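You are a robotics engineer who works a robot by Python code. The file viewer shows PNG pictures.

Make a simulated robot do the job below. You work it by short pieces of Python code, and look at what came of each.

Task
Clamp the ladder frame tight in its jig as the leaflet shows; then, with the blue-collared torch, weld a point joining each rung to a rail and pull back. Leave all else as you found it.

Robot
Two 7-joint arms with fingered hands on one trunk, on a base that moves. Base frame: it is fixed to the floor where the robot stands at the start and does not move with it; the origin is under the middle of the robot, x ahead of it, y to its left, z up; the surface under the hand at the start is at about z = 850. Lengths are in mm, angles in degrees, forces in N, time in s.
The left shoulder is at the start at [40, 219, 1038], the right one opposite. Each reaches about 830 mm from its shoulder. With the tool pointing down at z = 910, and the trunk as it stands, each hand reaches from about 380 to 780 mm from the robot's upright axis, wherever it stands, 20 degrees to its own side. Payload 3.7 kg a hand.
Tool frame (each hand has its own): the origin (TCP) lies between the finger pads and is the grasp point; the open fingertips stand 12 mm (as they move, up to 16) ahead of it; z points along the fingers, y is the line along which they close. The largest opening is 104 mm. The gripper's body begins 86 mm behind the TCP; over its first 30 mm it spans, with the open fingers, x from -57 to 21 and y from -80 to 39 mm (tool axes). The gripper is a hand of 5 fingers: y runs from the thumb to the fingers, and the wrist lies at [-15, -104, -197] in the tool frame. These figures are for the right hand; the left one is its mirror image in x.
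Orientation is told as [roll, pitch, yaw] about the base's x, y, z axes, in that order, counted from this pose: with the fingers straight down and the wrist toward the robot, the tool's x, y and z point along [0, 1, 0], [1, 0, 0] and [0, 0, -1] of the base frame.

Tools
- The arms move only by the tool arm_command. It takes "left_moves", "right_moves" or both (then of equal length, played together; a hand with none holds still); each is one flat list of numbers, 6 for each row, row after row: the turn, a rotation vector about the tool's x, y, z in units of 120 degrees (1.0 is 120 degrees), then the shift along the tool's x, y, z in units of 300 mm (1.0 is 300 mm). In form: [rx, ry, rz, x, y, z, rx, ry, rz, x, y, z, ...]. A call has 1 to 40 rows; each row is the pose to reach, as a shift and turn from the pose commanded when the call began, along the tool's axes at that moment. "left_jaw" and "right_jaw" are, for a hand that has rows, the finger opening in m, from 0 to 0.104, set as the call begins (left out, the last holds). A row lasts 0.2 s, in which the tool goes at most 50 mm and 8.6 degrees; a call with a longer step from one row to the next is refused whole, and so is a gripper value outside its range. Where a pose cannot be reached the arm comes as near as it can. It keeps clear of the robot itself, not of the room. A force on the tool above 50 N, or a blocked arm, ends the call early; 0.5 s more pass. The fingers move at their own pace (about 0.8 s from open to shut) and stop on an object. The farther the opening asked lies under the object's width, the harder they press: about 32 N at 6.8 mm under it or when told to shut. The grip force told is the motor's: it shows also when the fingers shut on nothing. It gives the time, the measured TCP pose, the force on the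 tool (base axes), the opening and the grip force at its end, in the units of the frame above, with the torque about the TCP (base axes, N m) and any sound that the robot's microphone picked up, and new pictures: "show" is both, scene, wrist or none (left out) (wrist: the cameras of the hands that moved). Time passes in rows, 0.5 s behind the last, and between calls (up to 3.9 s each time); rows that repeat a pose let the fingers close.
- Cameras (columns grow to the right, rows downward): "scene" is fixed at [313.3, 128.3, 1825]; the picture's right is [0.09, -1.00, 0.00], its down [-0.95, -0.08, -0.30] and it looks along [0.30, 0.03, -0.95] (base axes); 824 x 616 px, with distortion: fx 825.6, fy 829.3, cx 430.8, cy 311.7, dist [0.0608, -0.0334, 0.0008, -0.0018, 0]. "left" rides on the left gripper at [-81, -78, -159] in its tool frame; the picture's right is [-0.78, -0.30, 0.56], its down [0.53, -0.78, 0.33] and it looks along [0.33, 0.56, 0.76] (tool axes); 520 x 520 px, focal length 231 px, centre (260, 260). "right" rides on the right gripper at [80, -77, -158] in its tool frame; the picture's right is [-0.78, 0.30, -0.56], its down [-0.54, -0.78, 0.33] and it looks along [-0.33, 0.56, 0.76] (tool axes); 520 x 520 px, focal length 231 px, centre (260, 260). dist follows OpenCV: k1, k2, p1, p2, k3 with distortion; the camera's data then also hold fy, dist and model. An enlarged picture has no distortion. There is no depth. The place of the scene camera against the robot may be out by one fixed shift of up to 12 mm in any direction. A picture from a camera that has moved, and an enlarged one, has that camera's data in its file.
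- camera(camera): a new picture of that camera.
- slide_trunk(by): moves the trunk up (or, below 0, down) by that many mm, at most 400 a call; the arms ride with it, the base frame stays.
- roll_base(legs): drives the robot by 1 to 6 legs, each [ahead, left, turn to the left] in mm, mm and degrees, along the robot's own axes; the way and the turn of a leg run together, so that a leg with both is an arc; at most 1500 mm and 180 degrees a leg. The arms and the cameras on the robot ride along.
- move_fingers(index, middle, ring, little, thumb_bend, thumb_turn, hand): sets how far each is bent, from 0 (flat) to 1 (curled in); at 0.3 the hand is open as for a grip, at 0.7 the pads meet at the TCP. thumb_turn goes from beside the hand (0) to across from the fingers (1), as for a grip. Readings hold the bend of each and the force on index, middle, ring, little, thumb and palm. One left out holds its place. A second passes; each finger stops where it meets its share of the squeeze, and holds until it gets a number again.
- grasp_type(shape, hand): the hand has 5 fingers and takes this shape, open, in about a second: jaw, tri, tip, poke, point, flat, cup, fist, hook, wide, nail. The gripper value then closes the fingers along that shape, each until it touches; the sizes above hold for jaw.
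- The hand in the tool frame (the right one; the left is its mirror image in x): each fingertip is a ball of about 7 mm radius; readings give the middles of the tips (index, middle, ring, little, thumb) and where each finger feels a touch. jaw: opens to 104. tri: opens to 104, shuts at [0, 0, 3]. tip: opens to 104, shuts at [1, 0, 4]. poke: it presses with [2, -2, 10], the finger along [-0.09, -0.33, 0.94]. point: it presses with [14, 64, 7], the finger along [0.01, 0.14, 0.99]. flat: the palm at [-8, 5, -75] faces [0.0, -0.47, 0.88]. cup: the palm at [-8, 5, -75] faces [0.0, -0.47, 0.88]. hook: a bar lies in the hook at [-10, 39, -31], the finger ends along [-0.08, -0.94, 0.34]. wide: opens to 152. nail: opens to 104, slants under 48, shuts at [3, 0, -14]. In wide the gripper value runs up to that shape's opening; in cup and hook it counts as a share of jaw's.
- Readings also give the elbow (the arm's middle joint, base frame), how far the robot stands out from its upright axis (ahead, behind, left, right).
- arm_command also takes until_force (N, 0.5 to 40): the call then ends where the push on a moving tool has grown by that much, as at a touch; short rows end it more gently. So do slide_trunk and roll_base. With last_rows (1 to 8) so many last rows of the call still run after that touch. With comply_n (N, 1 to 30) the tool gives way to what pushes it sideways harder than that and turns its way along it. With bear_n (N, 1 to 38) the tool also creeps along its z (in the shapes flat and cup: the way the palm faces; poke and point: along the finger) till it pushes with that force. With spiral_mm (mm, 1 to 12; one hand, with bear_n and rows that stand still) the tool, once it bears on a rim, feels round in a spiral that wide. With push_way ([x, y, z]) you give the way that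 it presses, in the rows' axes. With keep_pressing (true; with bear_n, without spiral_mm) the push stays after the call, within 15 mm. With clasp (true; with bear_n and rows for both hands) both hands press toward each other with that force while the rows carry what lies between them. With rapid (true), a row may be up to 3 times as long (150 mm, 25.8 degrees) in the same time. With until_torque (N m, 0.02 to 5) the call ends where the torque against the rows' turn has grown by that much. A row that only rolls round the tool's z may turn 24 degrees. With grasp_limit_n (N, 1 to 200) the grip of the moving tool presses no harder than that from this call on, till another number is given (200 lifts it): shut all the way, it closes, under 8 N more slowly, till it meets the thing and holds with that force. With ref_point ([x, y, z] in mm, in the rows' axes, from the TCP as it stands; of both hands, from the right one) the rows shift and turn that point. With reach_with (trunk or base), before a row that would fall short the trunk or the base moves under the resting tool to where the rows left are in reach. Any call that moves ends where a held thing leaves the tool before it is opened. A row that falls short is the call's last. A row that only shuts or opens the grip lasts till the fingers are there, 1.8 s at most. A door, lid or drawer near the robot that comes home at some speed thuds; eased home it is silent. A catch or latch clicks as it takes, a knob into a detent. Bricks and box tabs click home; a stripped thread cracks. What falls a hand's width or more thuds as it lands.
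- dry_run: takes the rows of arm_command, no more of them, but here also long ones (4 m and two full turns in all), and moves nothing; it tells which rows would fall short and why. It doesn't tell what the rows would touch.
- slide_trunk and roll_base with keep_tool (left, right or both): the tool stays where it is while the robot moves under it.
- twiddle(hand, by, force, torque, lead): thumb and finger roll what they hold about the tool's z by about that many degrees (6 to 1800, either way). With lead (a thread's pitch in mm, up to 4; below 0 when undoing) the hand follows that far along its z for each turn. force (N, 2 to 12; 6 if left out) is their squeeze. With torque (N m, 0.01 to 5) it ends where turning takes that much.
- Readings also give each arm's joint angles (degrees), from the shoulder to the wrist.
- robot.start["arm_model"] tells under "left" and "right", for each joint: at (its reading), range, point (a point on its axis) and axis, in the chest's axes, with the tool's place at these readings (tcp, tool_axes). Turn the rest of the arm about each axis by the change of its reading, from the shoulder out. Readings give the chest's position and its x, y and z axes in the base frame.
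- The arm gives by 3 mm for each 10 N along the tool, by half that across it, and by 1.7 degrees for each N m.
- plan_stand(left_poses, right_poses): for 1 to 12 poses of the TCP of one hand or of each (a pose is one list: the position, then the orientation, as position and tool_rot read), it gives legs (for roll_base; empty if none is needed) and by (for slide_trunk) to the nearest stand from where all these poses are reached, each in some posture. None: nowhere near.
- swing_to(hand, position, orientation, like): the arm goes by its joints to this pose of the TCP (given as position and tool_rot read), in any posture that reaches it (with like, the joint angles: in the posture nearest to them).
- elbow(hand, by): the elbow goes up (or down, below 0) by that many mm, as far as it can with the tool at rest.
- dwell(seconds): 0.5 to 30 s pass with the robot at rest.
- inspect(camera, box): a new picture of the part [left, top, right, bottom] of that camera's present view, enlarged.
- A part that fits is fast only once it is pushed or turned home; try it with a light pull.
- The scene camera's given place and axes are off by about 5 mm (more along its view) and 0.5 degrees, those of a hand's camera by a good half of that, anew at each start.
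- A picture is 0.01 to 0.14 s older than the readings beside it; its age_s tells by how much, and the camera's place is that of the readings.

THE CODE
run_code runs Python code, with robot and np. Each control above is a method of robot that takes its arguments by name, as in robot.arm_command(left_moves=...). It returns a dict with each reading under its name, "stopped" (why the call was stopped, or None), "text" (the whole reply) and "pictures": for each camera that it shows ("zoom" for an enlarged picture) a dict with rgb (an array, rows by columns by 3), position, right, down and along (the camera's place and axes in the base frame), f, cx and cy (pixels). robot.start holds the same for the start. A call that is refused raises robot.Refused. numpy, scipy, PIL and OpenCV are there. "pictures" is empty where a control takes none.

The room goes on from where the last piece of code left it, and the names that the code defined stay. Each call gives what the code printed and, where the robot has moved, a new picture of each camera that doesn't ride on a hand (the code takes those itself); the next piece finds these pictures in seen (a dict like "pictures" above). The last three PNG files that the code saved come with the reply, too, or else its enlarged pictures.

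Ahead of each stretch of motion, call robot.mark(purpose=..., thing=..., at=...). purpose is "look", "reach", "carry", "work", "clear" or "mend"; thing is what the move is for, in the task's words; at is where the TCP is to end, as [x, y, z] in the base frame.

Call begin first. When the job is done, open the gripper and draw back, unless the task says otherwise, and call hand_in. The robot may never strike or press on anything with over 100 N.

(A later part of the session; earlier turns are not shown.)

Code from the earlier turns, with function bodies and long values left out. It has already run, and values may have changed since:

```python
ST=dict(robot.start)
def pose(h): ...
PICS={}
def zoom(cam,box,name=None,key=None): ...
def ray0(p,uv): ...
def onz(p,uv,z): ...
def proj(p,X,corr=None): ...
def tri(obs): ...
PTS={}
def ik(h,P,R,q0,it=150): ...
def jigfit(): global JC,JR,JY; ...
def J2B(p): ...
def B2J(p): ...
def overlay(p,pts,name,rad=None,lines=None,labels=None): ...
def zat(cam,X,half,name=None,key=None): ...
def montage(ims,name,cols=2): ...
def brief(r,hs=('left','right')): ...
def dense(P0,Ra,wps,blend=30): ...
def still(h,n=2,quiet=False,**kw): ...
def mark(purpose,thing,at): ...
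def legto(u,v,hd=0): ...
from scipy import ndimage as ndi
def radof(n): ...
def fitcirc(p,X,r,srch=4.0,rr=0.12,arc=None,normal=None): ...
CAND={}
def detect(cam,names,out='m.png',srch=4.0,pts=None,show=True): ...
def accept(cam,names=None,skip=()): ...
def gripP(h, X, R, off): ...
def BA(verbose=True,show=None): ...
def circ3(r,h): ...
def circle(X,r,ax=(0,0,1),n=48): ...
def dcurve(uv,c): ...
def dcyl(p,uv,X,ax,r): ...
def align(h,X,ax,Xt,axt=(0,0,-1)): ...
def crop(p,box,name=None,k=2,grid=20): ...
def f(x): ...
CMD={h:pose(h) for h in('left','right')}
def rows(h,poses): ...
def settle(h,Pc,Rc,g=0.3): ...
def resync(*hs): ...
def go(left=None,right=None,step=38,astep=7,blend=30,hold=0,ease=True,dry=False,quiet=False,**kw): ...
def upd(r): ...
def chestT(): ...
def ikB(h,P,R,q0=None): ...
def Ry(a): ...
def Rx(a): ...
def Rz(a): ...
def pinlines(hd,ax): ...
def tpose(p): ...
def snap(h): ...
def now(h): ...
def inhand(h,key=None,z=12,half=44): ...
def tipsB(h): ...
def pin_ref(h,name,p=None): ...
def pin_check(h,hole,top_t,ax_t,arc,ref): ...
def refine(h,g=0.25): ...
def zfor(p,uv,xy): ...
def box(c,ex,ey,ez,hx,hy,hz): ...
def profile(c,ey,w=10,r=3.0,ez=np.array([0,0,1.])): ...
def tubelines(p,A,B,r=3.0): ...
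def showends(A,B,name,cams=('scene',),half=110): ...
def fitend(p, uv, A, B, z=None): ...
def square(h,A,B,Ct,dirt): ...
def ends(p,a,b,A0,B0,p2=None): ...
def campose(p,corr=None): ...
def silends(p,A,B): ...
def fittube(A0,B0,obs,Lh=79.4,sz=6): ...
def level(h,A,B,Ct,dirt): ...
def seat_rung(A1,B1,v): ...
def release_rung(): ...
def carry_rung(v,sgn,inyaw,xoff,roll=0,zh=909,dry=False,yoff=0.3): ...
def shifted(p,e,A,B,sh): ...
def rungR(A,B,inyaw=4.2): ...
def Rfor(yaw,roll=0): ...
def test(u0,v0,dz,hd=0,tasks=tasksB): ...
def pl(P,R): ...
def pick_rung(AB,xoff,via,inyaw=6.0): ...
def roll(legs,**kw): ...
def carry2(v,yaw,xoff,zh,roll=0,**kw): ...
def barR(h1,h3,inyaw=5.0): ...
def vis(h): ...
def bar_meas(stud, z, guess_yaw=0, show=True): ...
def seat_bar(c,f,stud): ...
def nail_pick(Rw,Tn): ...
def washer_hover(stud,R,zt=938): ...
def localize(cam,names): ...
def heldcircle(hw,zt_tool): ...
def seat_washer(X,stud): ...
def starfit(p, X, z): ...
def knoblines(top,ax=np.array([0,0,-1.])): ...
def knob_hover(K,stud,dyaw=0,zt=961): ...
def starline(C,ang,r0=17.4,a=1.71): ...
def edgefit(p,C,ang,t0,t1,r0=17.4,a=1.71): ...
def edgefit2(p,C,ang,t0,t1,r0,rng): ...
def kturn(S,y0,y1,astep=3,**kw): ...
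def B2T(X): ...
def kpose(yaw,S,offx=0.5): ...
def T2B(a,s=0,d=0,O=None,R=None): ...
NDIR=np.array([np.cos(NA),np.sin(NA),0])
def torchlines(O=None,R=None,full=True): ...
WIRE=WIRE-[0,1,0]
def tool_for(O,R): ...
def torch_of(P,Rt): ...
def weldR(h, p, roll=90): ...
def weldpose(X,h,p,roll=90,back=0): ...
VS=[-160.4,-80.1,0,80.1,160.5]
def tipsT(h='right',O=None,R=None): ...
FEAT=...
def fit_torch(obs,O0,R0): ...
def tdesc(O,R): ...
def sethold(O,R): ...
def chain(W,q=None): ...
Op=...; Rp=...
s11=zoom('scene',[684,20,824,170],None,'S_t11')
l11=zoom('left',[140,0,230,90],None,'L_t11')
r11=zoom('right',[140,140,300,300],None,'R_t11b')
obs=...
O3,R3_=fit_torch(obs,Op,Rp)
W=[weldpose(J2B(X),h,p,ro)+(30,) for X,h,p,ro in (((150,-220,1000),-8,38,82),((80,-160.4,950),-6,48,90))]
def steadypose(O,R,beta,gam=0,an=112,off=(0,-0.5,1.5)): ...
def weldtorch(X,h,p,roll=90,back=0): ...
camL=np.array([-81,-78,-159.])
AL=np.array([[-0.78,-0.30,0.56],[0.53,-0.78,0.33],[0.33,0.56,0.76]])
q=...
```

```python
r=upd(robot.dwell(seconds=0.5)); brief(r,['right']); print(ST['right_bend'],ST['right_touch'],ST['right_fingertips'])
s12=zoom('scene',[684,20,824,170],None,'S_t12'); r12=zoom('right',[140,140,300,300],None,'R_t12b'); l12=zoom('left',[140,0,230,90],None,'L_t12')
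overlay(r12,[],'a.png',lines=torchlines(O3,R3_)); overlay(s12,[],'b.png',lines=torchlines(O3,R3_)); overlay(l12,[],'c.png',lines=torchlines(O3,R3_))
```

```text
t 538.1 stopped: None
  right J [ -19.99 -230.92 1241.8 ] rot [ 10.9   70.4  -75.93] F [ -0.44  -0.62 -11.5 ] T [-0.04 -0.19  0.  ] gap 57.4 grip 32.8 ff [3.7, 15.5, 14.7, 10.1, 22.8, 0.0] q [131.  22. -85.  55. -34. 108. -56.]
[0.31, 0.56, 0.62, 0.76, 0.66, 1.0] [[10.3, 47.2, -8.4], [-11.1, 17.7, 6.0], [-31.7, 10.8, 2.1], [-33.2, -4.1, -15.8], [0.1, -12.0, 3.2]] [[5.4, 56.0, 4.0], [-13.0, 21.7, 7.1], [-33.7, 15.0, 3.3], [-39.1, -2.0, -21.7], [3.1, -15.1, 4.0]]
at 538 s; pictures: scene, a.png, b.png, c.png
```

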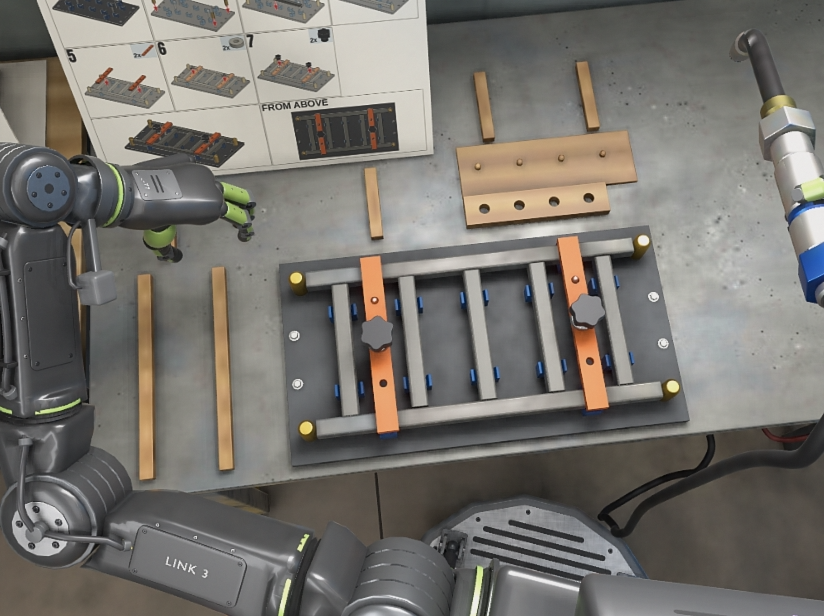

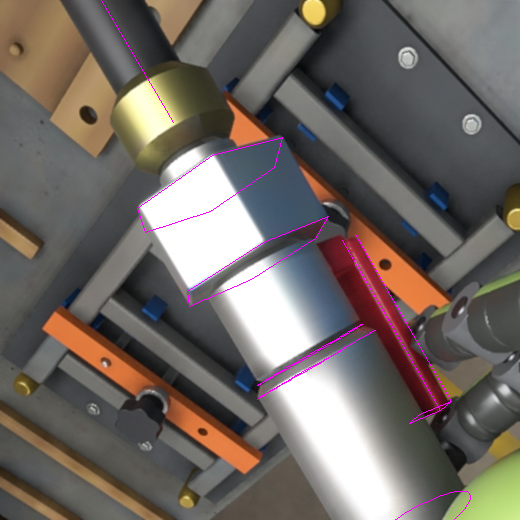

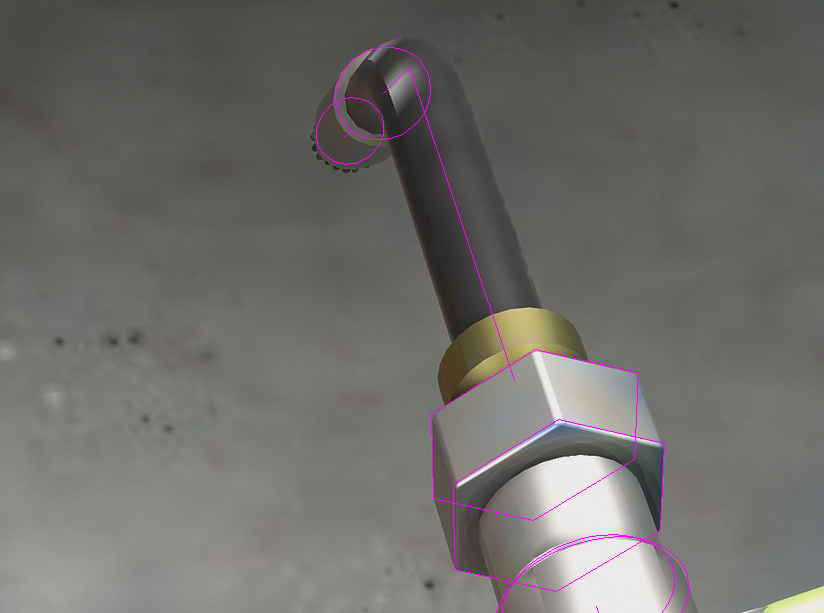

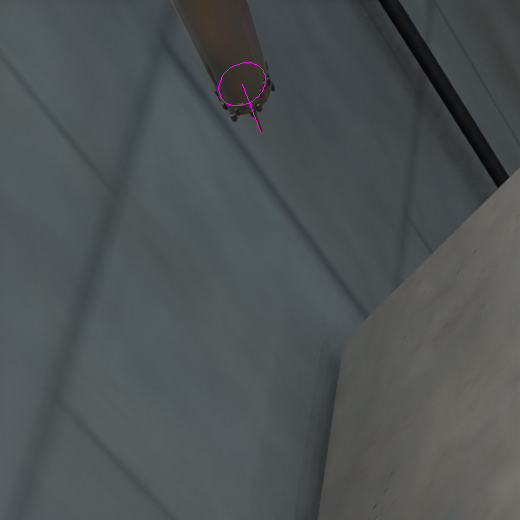

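```python
r=go(right=W,step=18,astep=3,hold=3); print(ST['right_bend'],ST['right_touch'],ST['right_fingertips'],ST['right_mean force'])
```

```text
t 541.5 stopped: None
  right J [ -73.47 -143.3  1262.  ] rot [ -92.1    70.8  -183.23] F [ -1.27   0.78 -10.2 ] T [-0.09 -0.28  0.03] gap 57.4 grip 31.1 ff [2.6, 13.8, 14.6, 8.2, 23.3, 0.0] q [127.  27. -82.  75. -13.  88. -27.]
  > right joints allow a turn about the tool's z of: [360.0, -120.0]
[0.31, 0.57, 0.62, 0.76, 0.66, 1.0] [[10.6, 44.5, -13.1], [-11.5, 18.0, 5.6], [-33.4, 10.1, 2.1], [-34.2, -3.2, -15.7], [1.3, -11.9, 2.7]] [[5.4, 56.0, 4.0], [-13.0, 21.7, 7.1], [-33.7, 15.0, 3.3], [-38.1, -1.5, -21.0], [3.1, -15.1, 4.0]] [-0.22, -0.22, -11.01]
at 542 s; pictures: scene
```

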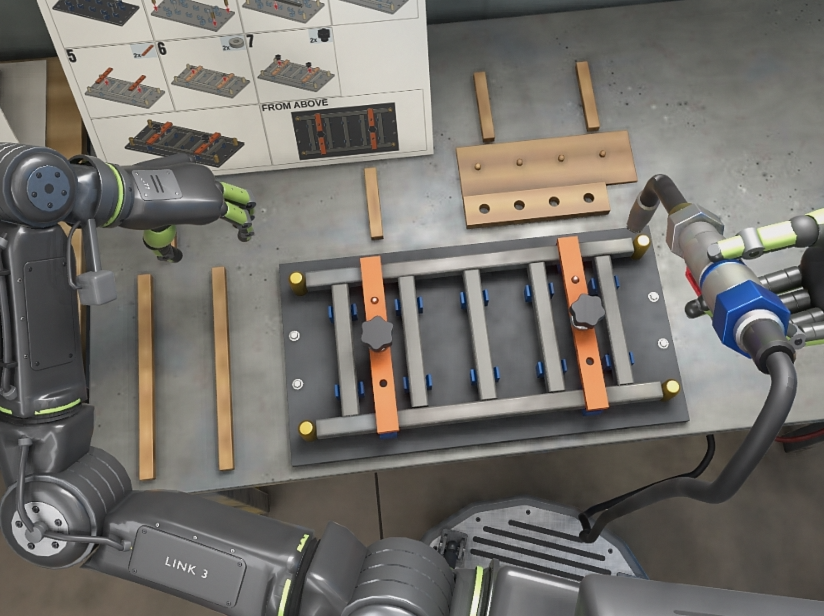

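```python
Op,Rp=torch_of(*CMD['right']); Wp=Op+Rp@WIRE
s13=zat('scene',Wp,52,None,'S_t13'); l13=zat('left',Wp,44,None,'L_t13'); r13=zoom('right',[140,140,300,300],None,'R_t13')
overlay(s13,[J2B([80,VS[0],893.2])],'a.png',lines=torchlines(Op,Rp)); overlay(l13,[J2B([80,VS[0],893.2])],'b.png',lines=torchlines(Op,Rp)); overlay(r13,[],'c.png',lines=torchlines(Op,Rp))
```

```text
at 542 s; pictures: a.png, b.png, c.png
```

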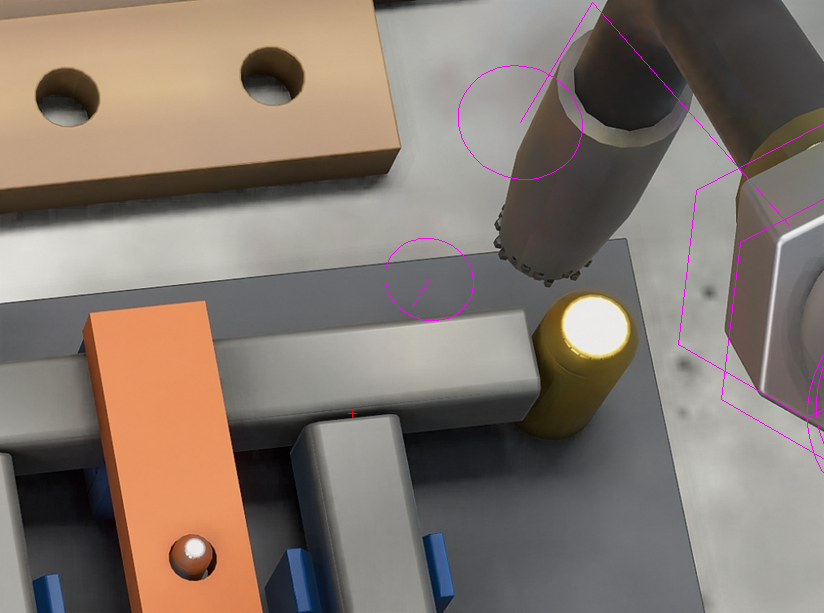

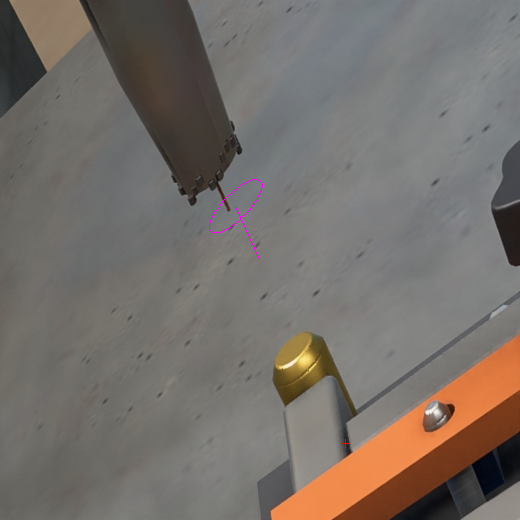

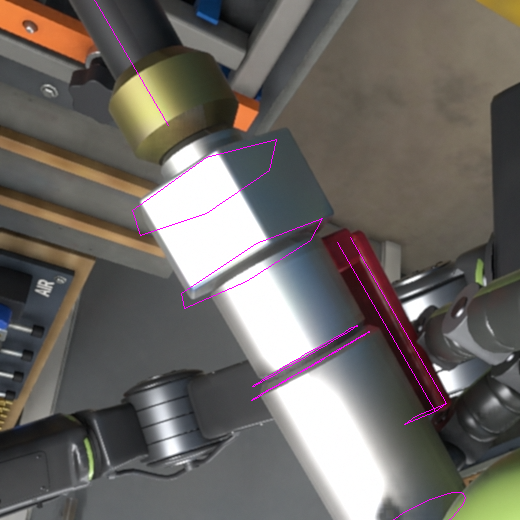

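```python
s13b=zoom('scene',[630,170,790,290],None,'S_t13b')
crop(s13b,[120,100,560,480],'a.png',2); crop(r13,[100,90,380,330],'b.png',3); crop(l13,[140,90,300,250],'c.png',4)
```

```text
at 542 s; pictures: a.png, b.png, c.png
```

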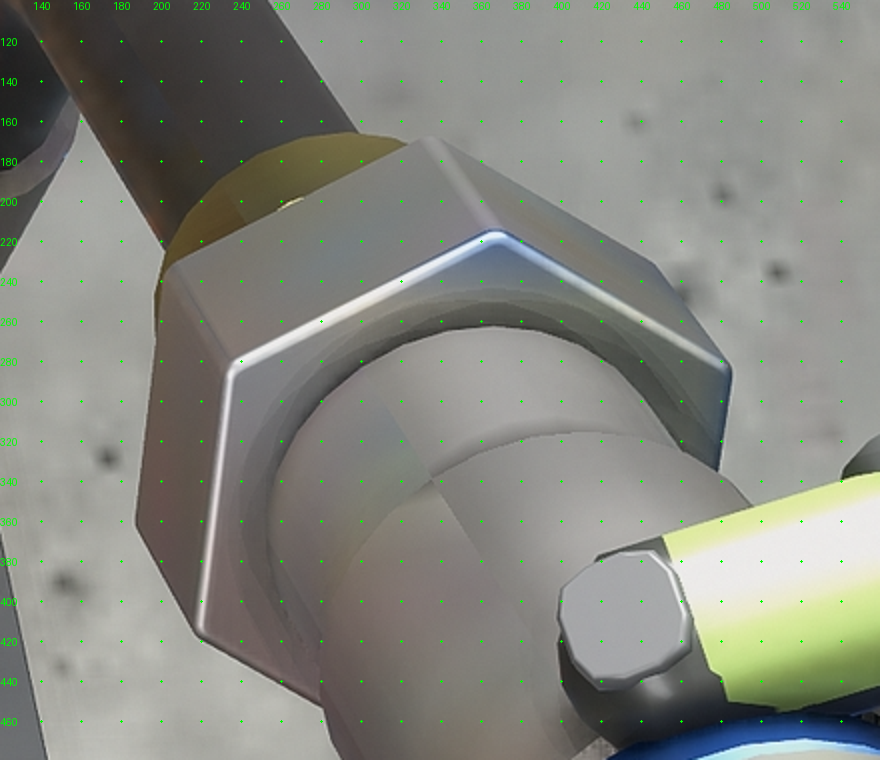

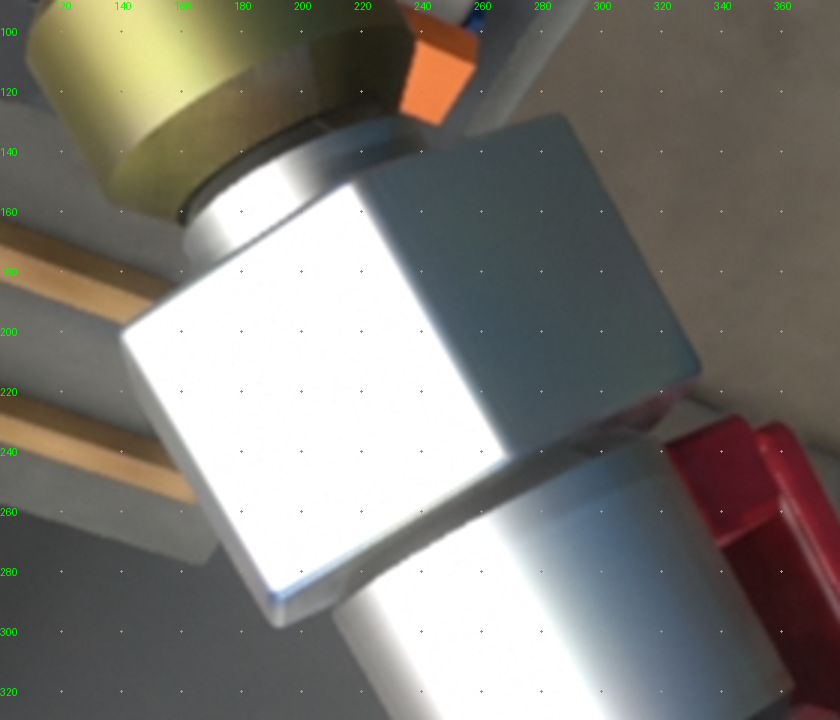

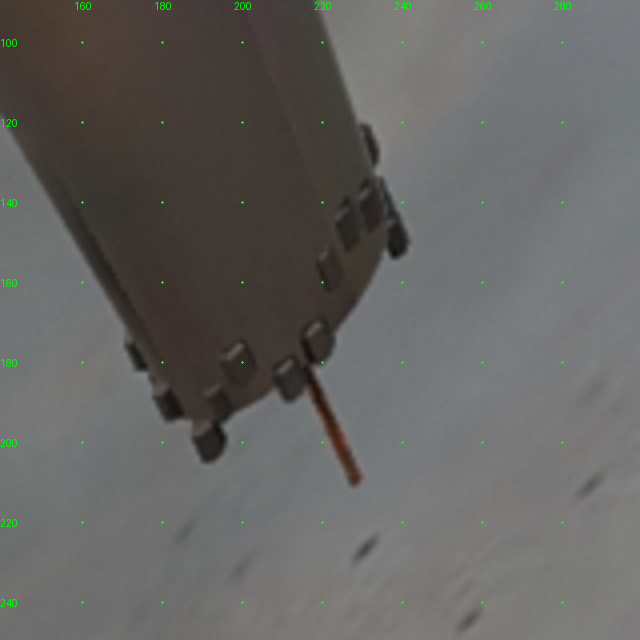

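```python
FEAT.update(hexFRb=[11.3,11.4,19.8],hexBRb=[-11.3,11.4,19.8])
obs=[(s13b,'hexFLm',(335,167)),(s13b,'hexBLm',(368,216)),(s13b,'hexFL',(448,230)),(s13b,'hexBL',(484,283)),(s13b,'hexFLb',(204,231)),(s13b,'hexBLb',(235,283)),(s13b,'hexFRb',(187,361)),(s13b,'hexBRb',(219,416)),
(s13,'nozb',(625,87),.7),(s13,'nozf',(547,240),.7),(l13,'wire',(228.5,210),1.),(l13,'nozf',(210,166),.5),
(r13,'hexFL',(217,150),.5),(r13,'hexBL',(269,241),.5),(r13,'hexFR',(287,127),.5),(r13,'hexBR',(333,213),.5),(r13,'hexFLm',(140,201),.5),(r13,'hexBLm',(191,289),.5)]
O4,R4=fit_torch(obs,Op,Rp); tdesc(O4,R4); print(tipsT('right',O4,R4)); sethold(O4,R4); print('nozzle dir',JR.T@R4@NDIR)
overlay(s13,[],'a.png',lines=torchlines(O4,R4))
print({k:np.round(B2J(v),1).tolist() for k,v in PTS.items()})
for k in ('J0_l0','L_t8','L_t10','L_t12','L_t13'): print(k,B2J(campose(PICS[k])[0]),np.round(JR.T@campose(PICS[k])[1][:,2],4) if 0 else '')
```

```text
res [0.2 0.5 0.5 0.6 0.5 0.4 0.6 0.3 0.5 1.1 1.5 1.3 0.3 0.3 0.5 0.2 0.4 0.1]
O [ -19.07 -155.91 1196.7 ] head -11.2 pitch 46.1 s down 43.7 wire [  85.33 -184.77  954.78] nozf [  84.84 -183.82  969.13]
[[ -55.3   41.6    7.7]
 [ -87.5   19.4    7.3]
 [-108.3   22.7    0.7]
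 [-116.5    9.3  -24.5]
 [ -89.6  -20.8    5.2]]
M [[0.88, -0.45, 0.13], [0.45, 0.89, 0.04], [-0.13, 0.03, 0.99]] O [ 72.09  43.01 -12.24] wire in tool [251.22 235.96 -42.88]
nozzle dir [ 0.03 -0.07 -1.  ]
{'bR1': [30.4, -222.4, 863.7], 'bR2': [-29.6, -222.5, 863.7], 'bf1': [378.1, -95.8, 864.0], 'bf2': [366.8, -144.4, 868.3], 'bf3': [355.6, -193.0, 872.4], 'bn1': [303.8, -78.7, 871.5], 'bn2': [304.4, -128.8, 871.5], 'bn3': [304.9, -178.8, 871.6], 'cFL': [-123.9, 234.8, 861.5], 'cFR': [-125.0, -234.5, 861.5], 'cRL': [124.5, 234.7, 861.5], 'cRR': [124.6, -234.8, 861.5], 'guideL': [50.0, 120.0, 907.2], 'guideR': [50.1, -120.0, 907.2], 'hFL': [-89.9, 210.8, 861.5], 'hFR': [-90.0, -210.8, 861.5], 'hRL': [90.0, 210.7, 861.5], 'hRR': [90.1, -210.9, 861.5], 'pin1': [169.9, -30.1, 903.0], 'pin2': [170.3, -75.2, 903.0], 'pin3': [170.2, -120.2, 903.0], 'pin4': [170.2, -165.2, 903.0], 'studL': [-0.1, 120.1, 925.2], 'studR': [-0.1, -119.9, 925.2], 'w1': [232.0, -30.1, 863.2], 'w2': [231.1, -85.3, 863.2], 'lhead': [7.1, -261.1, 858.8], 'pRR': [90.6, -211.3, 901.1], 'pFR': [-90.2, -210.1, 901.1], 'pRL': [89.3, 210.4, 901.1], 'pFL': [-89.5, 211.4, 901.5], 'bRf': [-50.8, -120.6, 903.3], 'bRr': [50.0, -120.0, 903.3], 'bLf': [-49.7, 119.5, 903.3], 'bLr': [50.0, 120.0, 903.3]}
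J0_l0 [   8.07  336.84 1149.07] 
L_t8 [   6.86  335.88 1149.07] 
L_t10 [   6.84  335.78 1149.17] 
L_t12 [   6.9   336.07 1149.07] 
L_t13 [   6.81  336.09 1149.07]
at 542 s; pictures: a.png
```

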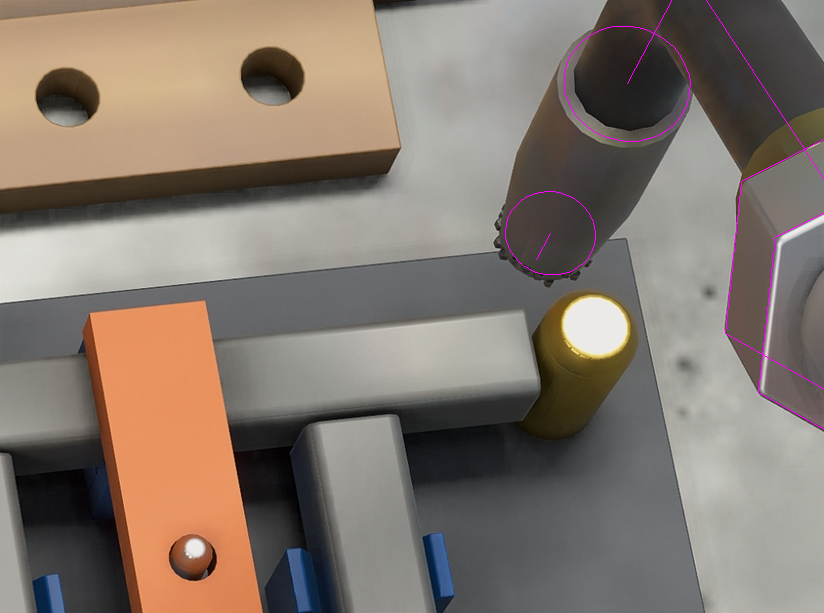

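```python
ims=detect('left',['pRR','pRL','pFL','bLf','bRf'],'a.png')
f_=snap('left'); print(f_['along'],l13['along'],l13['cx'],l13['cy'],l13['f'])
```

```text
[ 0.57 -0.31 -0.76] [ 0.57 -0.31 -0.76] 135.9 1524.5 1362.8
at 542 s; pictures: a.png
```

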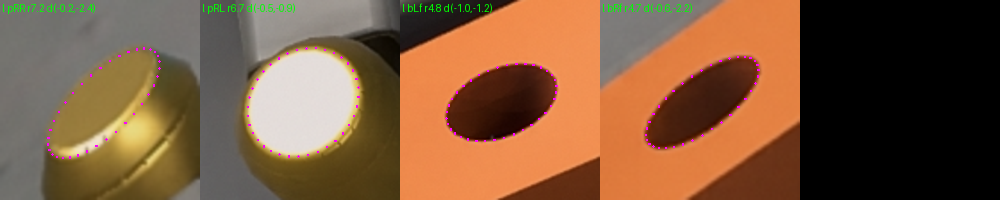

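```python
names=['pRR','pRL','bLf','bRf']
ims=detect('scene',names,'a.png')
for n in names:
    key,uv=CAND['scene'][n]; PTS[n]=onz(PICS[key],uv,PTS[n][2]); print(n,B2J(PTS[n]))
localize('left',names)
LREF=PICS[CAND['left']['pRR'][0]]
def fixL(p):
    for k in('position','right','down','along'): p[k]=LREF[k]
    return p
fixL(l13)
for p,uv in ((l13,(228.5,210)),): 
    X,e=tri([(p,uv),(s13,(534,265))]); print(B2J(X),e)
for i,v in enumerate(VS): fixL(PICS['J%d_l0'%i])
ims=[]
for i,v in enumerate(VS):
    p=PICS['J%d_l0'%i]; X=J2B([80,v,893.2]); u_,v_=proj(p,X); im=overlay(p,[X],None,lines=[[J2B([79.3,v-7,893.2]),J2B([79.3,v+7,893.2])]]); ims.append(im.crop((int(u_-100),int(v_-100),int(u_+100),int(v_+100))))
montage(ims,'b.png',5)
```

```text
pRR [  90.67 -211.23  901.06]
pRL [ 89.3  210.28 901.09]
bLf [-49.81 119.59 903.3 ]
bRf [ -50.88 -120.35  903.3 ]
cam shift J [ 0.5   0.42 -0.48] [-0.03 -0.02  0.06] res [-0.2  0.1 -0.  -0.1 -0.2  0.3  0.4 -0.1]
[  85.23 -184.16  954.66] [0.78, 0.78]
at 542 s; pictures: a.png, b.png
```

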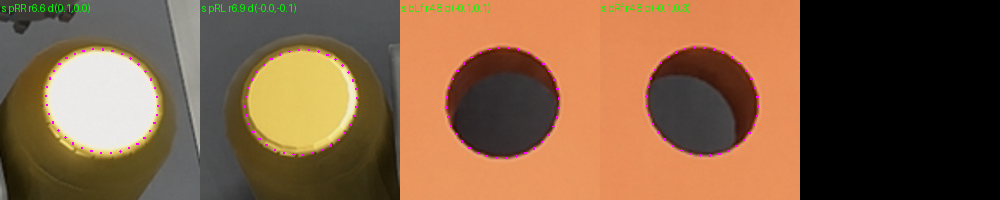

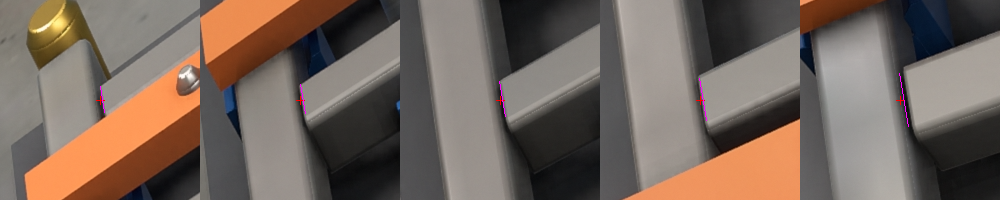

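```python
def wiretip(p,Xp,ndir,win=45):
    # copper wire's end in an enlarged left picture, near the expected point
    rgb=ndi.gaussian_filter(p['rgb'].astype(float),(0.6,0.6,0)); red=(rgb[...,0]-rgb[...,2])-0.5*np.abs(rgb[...,1]-rgb[...,2])*0
    u,v=proj(p,Xp); d=proj(p,Xp+5*ndir)-np.array([u,v]); d/=np.linalg.norm(d); n=np.array([-d[1],d[0]]); sc=np.linalg.norm(proj(p,Xp+5*ndir)-[u,v])/5
    def samp(Q): return ndi.map_coordinates(red,[Q[...,1],Q[...,0]],order=1,mode='nearest')
    A,B=np.meshgrid(np.arange(-win-12*sc,win+8,0.5),np.arange(-win,win,0.5),indexing='ij'); Q=np.array([u,v])+A[...,None]*d+B[...,None]*n; w=max(3,1.4*sc)
    line=samp(Q)-np.maximum(samp(Q+w*n),samp(Q-w*n)); line=np.clip(line,-5,25); L=int(2*7*sc); K=int(2*3*sc)
    c=np.cumsum(line,0); S=(c[L:-K]-c[:-L-K])/L-np.clip((c[L+K:]-c[L:-K])/K,0,None)*0.8
    i,j=np.unravel_index(np.argmax(S),S.shape); return Q[i+L,j],S[i,j]
print(wiretip(l13,O4+R4@WIRE,R4@NDIR))
mark('work','blue-collared torch',CMD['right'][0])
r=upd(robot.move_fingers(hand='right',index=0.42)); brief(r,['right']); print(ST['right_bend'],ST['right_touch'],ST['right_fingertips'])
Wp=O4+R4@WIRE
s14=zat('scene',Wp,52,None,'S_t14'); l14=fixL(zat('left',Wp,44,None,'L_t14')); r14=zoom('right',[140,140,300,300],None,'R_t14')
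r=upd(robot.move_fingers(hand='right',index=0.31)); brief(r,['right']); print(ST['right_bend'],ST['right_touch'],ST['right_fingertips'])
overlay(s14,[],'a.png',lines=torchlines(O4,R4)); overlay(l14,[],'b.png',lines=torchlines(O4,R4)); overlay(r14,[],'c.png',lines=torchlines(O4,R4))
print(wiretip(l14,Wp,R4@NDIR))
```

```text
(array([229.09, 210.97]), np.float64(24.613391397441106))
t 543.3 stopped: None
  right J [ -73.35 -143.22 1261.9 ] rot [ -92.2    70.9  -183.23] F [ -0.24  -0.66 -10.4 ] T [-0.09 -0.24  0.  ] gap 58.3 grip 22.8 ff [2.4, 12.2, 10.8, 2.4, 17.8, 0.0] q [127.  27. -82.  75. -13.  88. -27.]
[0.29, 0.58, 0.63, 0.78, 0.66, 1.0] [[10.6, 47.0, -14.8], [-11.3, 17.4, 6.0], [-32.7, 10.1, 0.9], [-31.1, -5.8, -17.8], [3.2, -11.9, 3.0]] [[6.4, 59.2, 3.6], [-13.2, 21.7, 6.7], [-34.4, 12.3, 2.3], [-36.0, -5.3, -23.8], [4.8, -14.3, 4.1]]
t 545.0 stopped: None
  right J [ -73.47 -143.3  1262.  ] rot [ -92.3    70.8  -183.33] F [ -0.02   0.41 -10.1 ] T [-0.02 -0.19  0.01] gap 55.0 grip 25.1 ff [3.7, 11.6, 12.4, 6.4, 16.7, 0.0] q [127.  27. -82.  75. -13.  88. -27.]
  > heard: click, click
[0.31, 0.59, 0.63, 0.78, 0.67, 1.0] [[11.8, 44.2, -26.5], [-11.0, 15.9, 4.1], [-30.7, 9.6, 1.5], [-32.0, -6.6, -17.7], [2.2, -11.2, -0.8]] [[4.2, 57.7, 3.3], [-11.9, 19.5, 7.1], [-33.0, 14.0, 3.0], [-35.8, -5.3, -23.0], [4.0, -12.3, 3.3]]
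(array([308.36, 217.45]), np.float64(3.528516681175544))
at 545 s; pictures: scene, a.png, b.png, c.png
```

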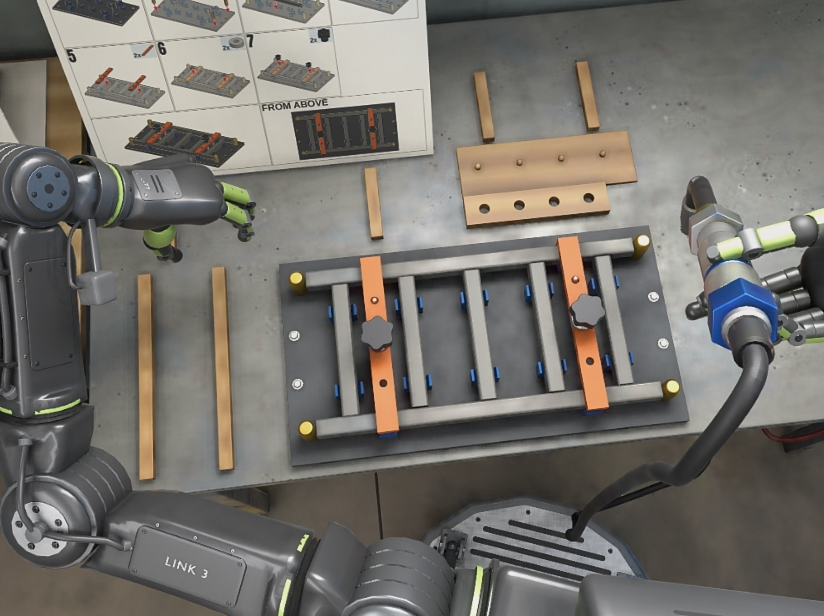

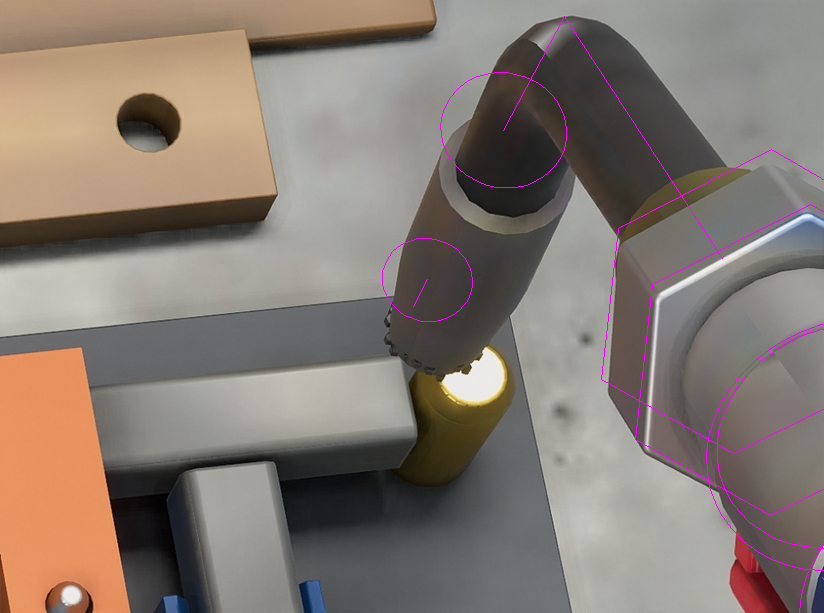

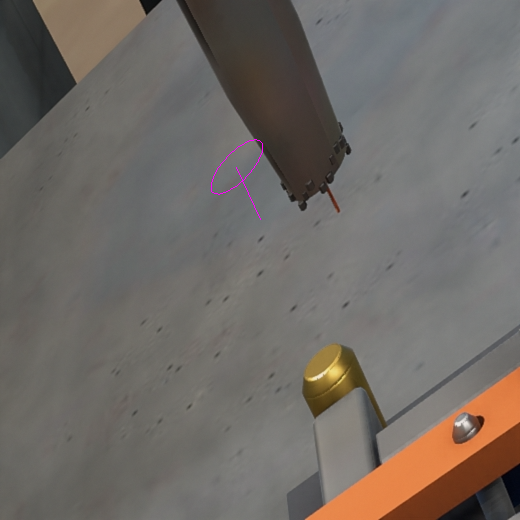

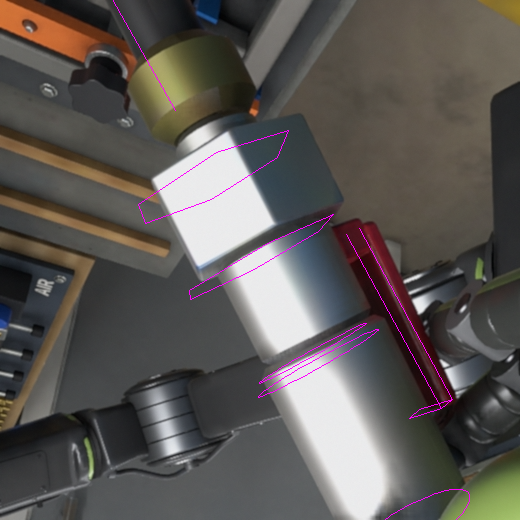

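```python
r=upd(robot.dwell(seconds=0.5)); brief(r,['right']); print(ST['right_bend'],ST['right_touch'],ST['right_fingertips'])
s15=zoom('scene',[650,160,810,280],None,'S_t15'); l15=fixL(zat('left',J2B([70,-240,965]),44,None,'L_t15')); r15=zoom('right',[140,110,320,290],None,'R_t15')
crop(s15,[100,60,560,500],'a.png',2); crop(l15,[100,60,440,400],'b.png',2); crop(r15,[60,60,440,440],'c.png',2)
```

```text
t 548.6 stopped: None
  right J [ -73.47 -143.3  1262.  ] rot [ -92.4    70.8  -183.53] F [  0.04  -0.31 -10.9 ] T [-0.02 -0.23  0.05] gap 50.0 grip 27.2 ff [3.8, 11.6, 14.0, 6.3, 18.8, 0.1] q [127.  27. -82.  75. -12.  88. -27.]
[0.35, 0.59, 0.63, 0.77, 0.66, 1.0] [[11.0, 43.2, -26.4], [-12.5, 16.0, 4.5], [-31.0, 10.5, 2.6], [-31.8, -5.8, -17.2], [2.7, -11.0, -1.2]] [[6.2, 51.6, 4.3], [-13.0, 18.1, 7.1], [-33.0, 14.0, 3.0], [-36.8, -4.1, -22.6], [4.0, -12.3, 3.3]]
at 549 s; pictures: scene, a.png, b.png, c.png
```

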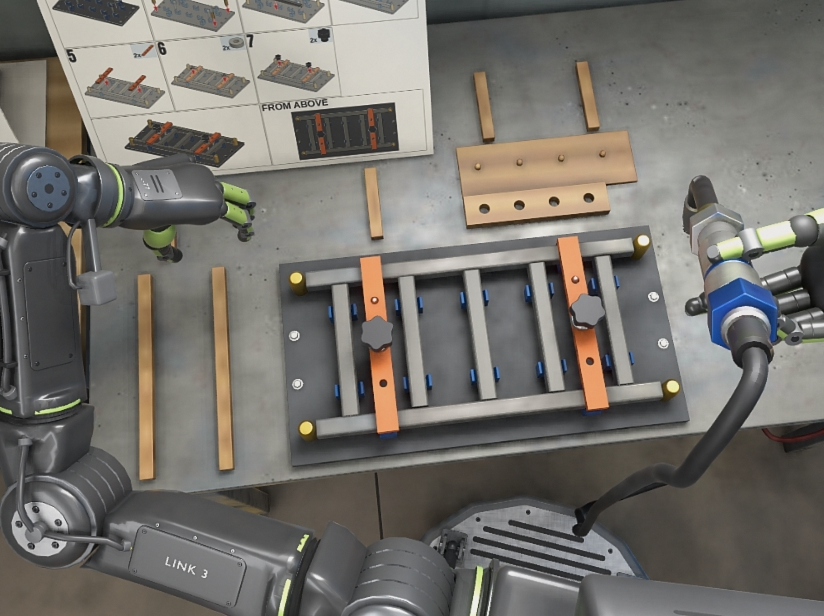

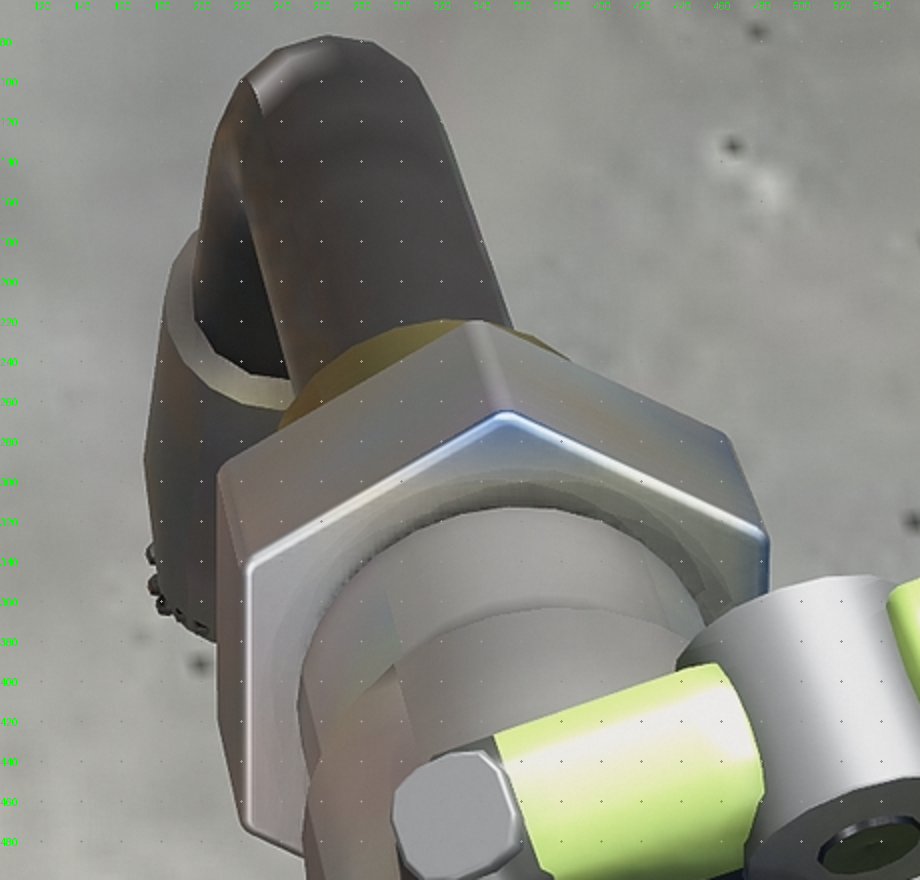

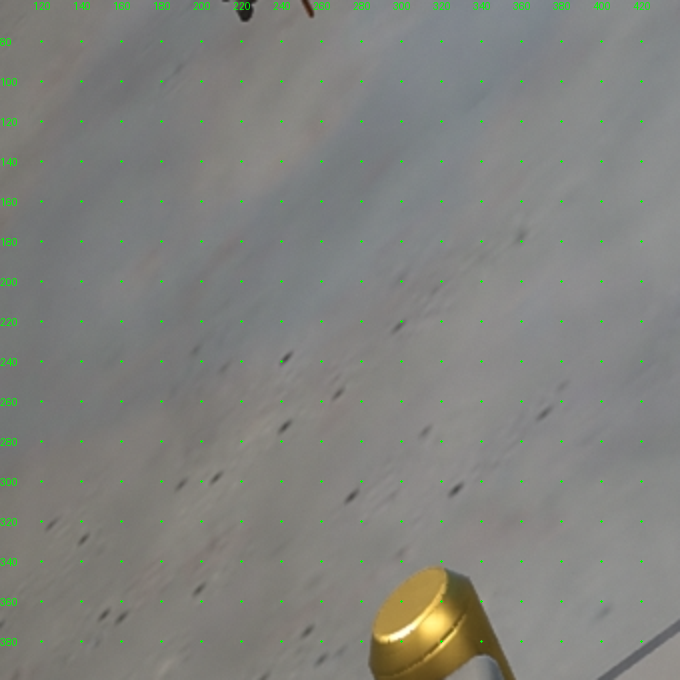

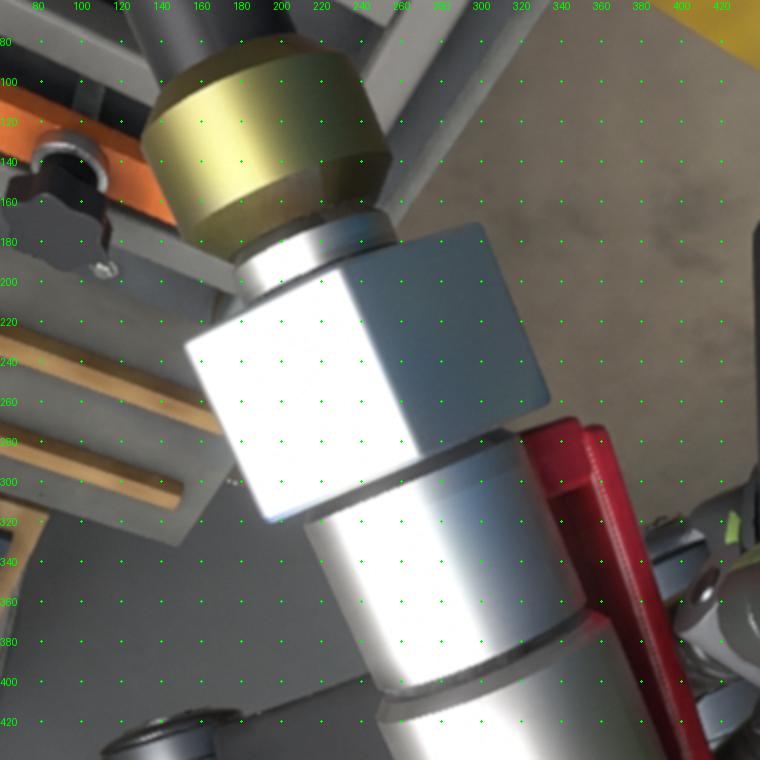

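```python
obs=[(s15,'hexFLm',(338,219)),(s15,'hexBLm',(352,266)),(s15,'hexFL',(463,276)),(s15,'hexBL',(483,327)),(s15,'hexFLb',(209,295)),(s15,'hexBLb',(223,343)),(s15,'hexFRb',(208,420)),(s15,'hexBRb',(223,473)),
(s15,'nozb',(245,215),.5),(l15,'wire',(255,67),1.),
(r15,'hexFL',(231,193),.5),(r15,'hexBL',(270,288),.5),(r15,'hexFR',(299,171),.5),(r15,'hexBR',(334,259),.5),(r15,'hexFLm',(152,232),.5),(r15,'hexBLm',(193,319),.5)]
O5,R5=fit_torch(obs,O4,R4); tdesc(O5,R5); print(tipsT('right',O5,R5)); sethold(O5,R5); print('nozzle dir',JR.T@R5@NDIR)
P,Rt=now('right'); print('contacts',np.round([R5.T@(P+Rt@np.array(t)-O5) for t in ST['right_touch']],1))
lh=zoom('left',[110,190,310,390],'a.png','L_hand'); print(ST['left_fingertips'],ST['left_bend'])
sh=zoom('scene',[90,130,290,280],'b.png','S_hand'); sr=zoom('scene',[664,200,824,360],'c.png','S_rhand')
```

```text
res [0.4 0.4 0.3 0.5 0.3 0.6 0.7 0.3 0.9 0.3 0.1 0.2 0.7 0.6 0.3 0.3]
O [ -20.85 -173.99 1195.8 ] head -23.4 pitch 45.0 s down 41.4 wire [  73.31 -249.58  959.84] nozf [  73.41 -245.96  973.77]
[[ -60.4   35.    23.7]
 [ -92.4   15.    15.5]
 [-110.2   21.5    6.7]
 [-114.4    9.8  -22.3]
 [ -90.5  -19.4    8.9]]
M [[0.85, -0.48, 0.2], [0.45, 0.87, 0.21], [-0.28, -0.09, 0.96]] O [ 70.98  44.04 -30.37] wire in tool [ 239.18  233.67 -107.84]
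nozzle dir [-0.01 -0.25 -0.97]
contacts [[ -51.6   28.1   -6.5]
 [ -92.2   13.1   12.7]
 [-109.9   17.5    6. ]
 [-112.4    5.4  -16.5]
 [ -89.8  -17.2    4.6]]
[[-9.5, 37.1, 4.4], [8.7, 36.6, 4.0], [25.2, -7.1, -54.6], [35.2, -8.4, -62.3], [-0.1, -37.7, 2.6]] [0.47, 0.47, 0.95, 0.96, 0.47, 1.0]
at 549 s; pictures: a.png, b.png, c.png
```

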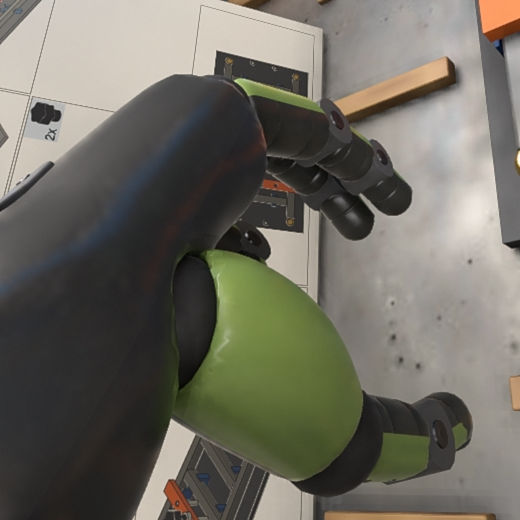

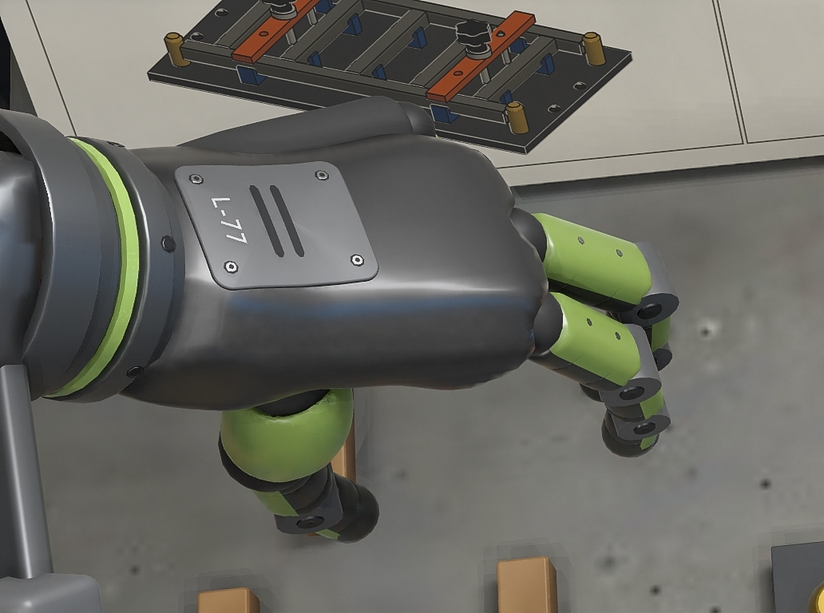

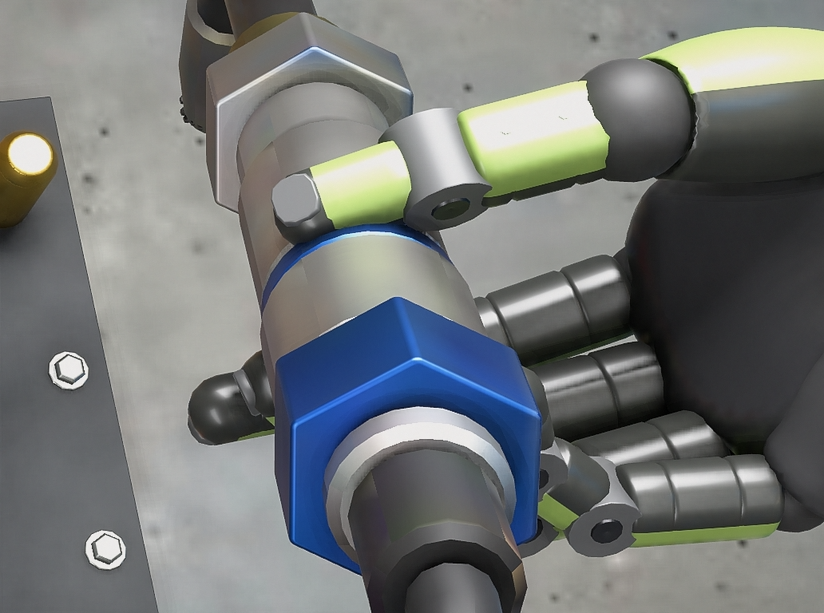

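```python
fixL(lh); P,Rt=pose('left')
for k,a_,b_ in(('PIP',(336,117),(631,392)),('DIP',(381,157),(648,427)),('MCP',(228,95),(535,325)),('tip',(392,193),(627,430)),('thIP',(441,432),(310,521))):
    X,e=tri([(lh,a_),(sh,b_)]); print(k,np.round(Rt.T@(X-P),1),e)
def ontool(p,uv,x):
    P,Rt=p['tool']; o,R=campose(p); d=Rt.T@(R@ray0(p,uv)); o=Rt.T@(o-P); return np.round(o+d*(x-o[0])/d[0],1)
print('curled middle DIP',ontool(PICS['k1g'],(110,218),1.0),'index DIP',ontool(PICS['k1g'],(201,78),-8),'index PIP',ontool(PICS['k1g'],(137,12),-8),'middle PIP',ontool(PICS['k1g'],(95,100),1))
crop(PICS['k1g'],[0,0,300,320],'a.png',2.5)
```

```text
PIP [-19.4  43.  -36.8] [0.24, 0.24]
DIP [-16.7  42.7  -9.1] [0.12, 0.12]
MCP [-14.5  29.8 -78.2] [1.26, 1.26]
tip [-9.7 36.9  3.4] [0.35, 0.35]
thIP [ -8.7 -45.5 -16.9] [0.38, 0.38]
curled middle DIP [  1.   -2.3 -38.9] index DIP [ -8.   31.3 -10. ] index PIP [ -8.   40.6 -26.5] middle PIP [  1.   22.7 -34.4]
at 549 s; pictures: a.png
```

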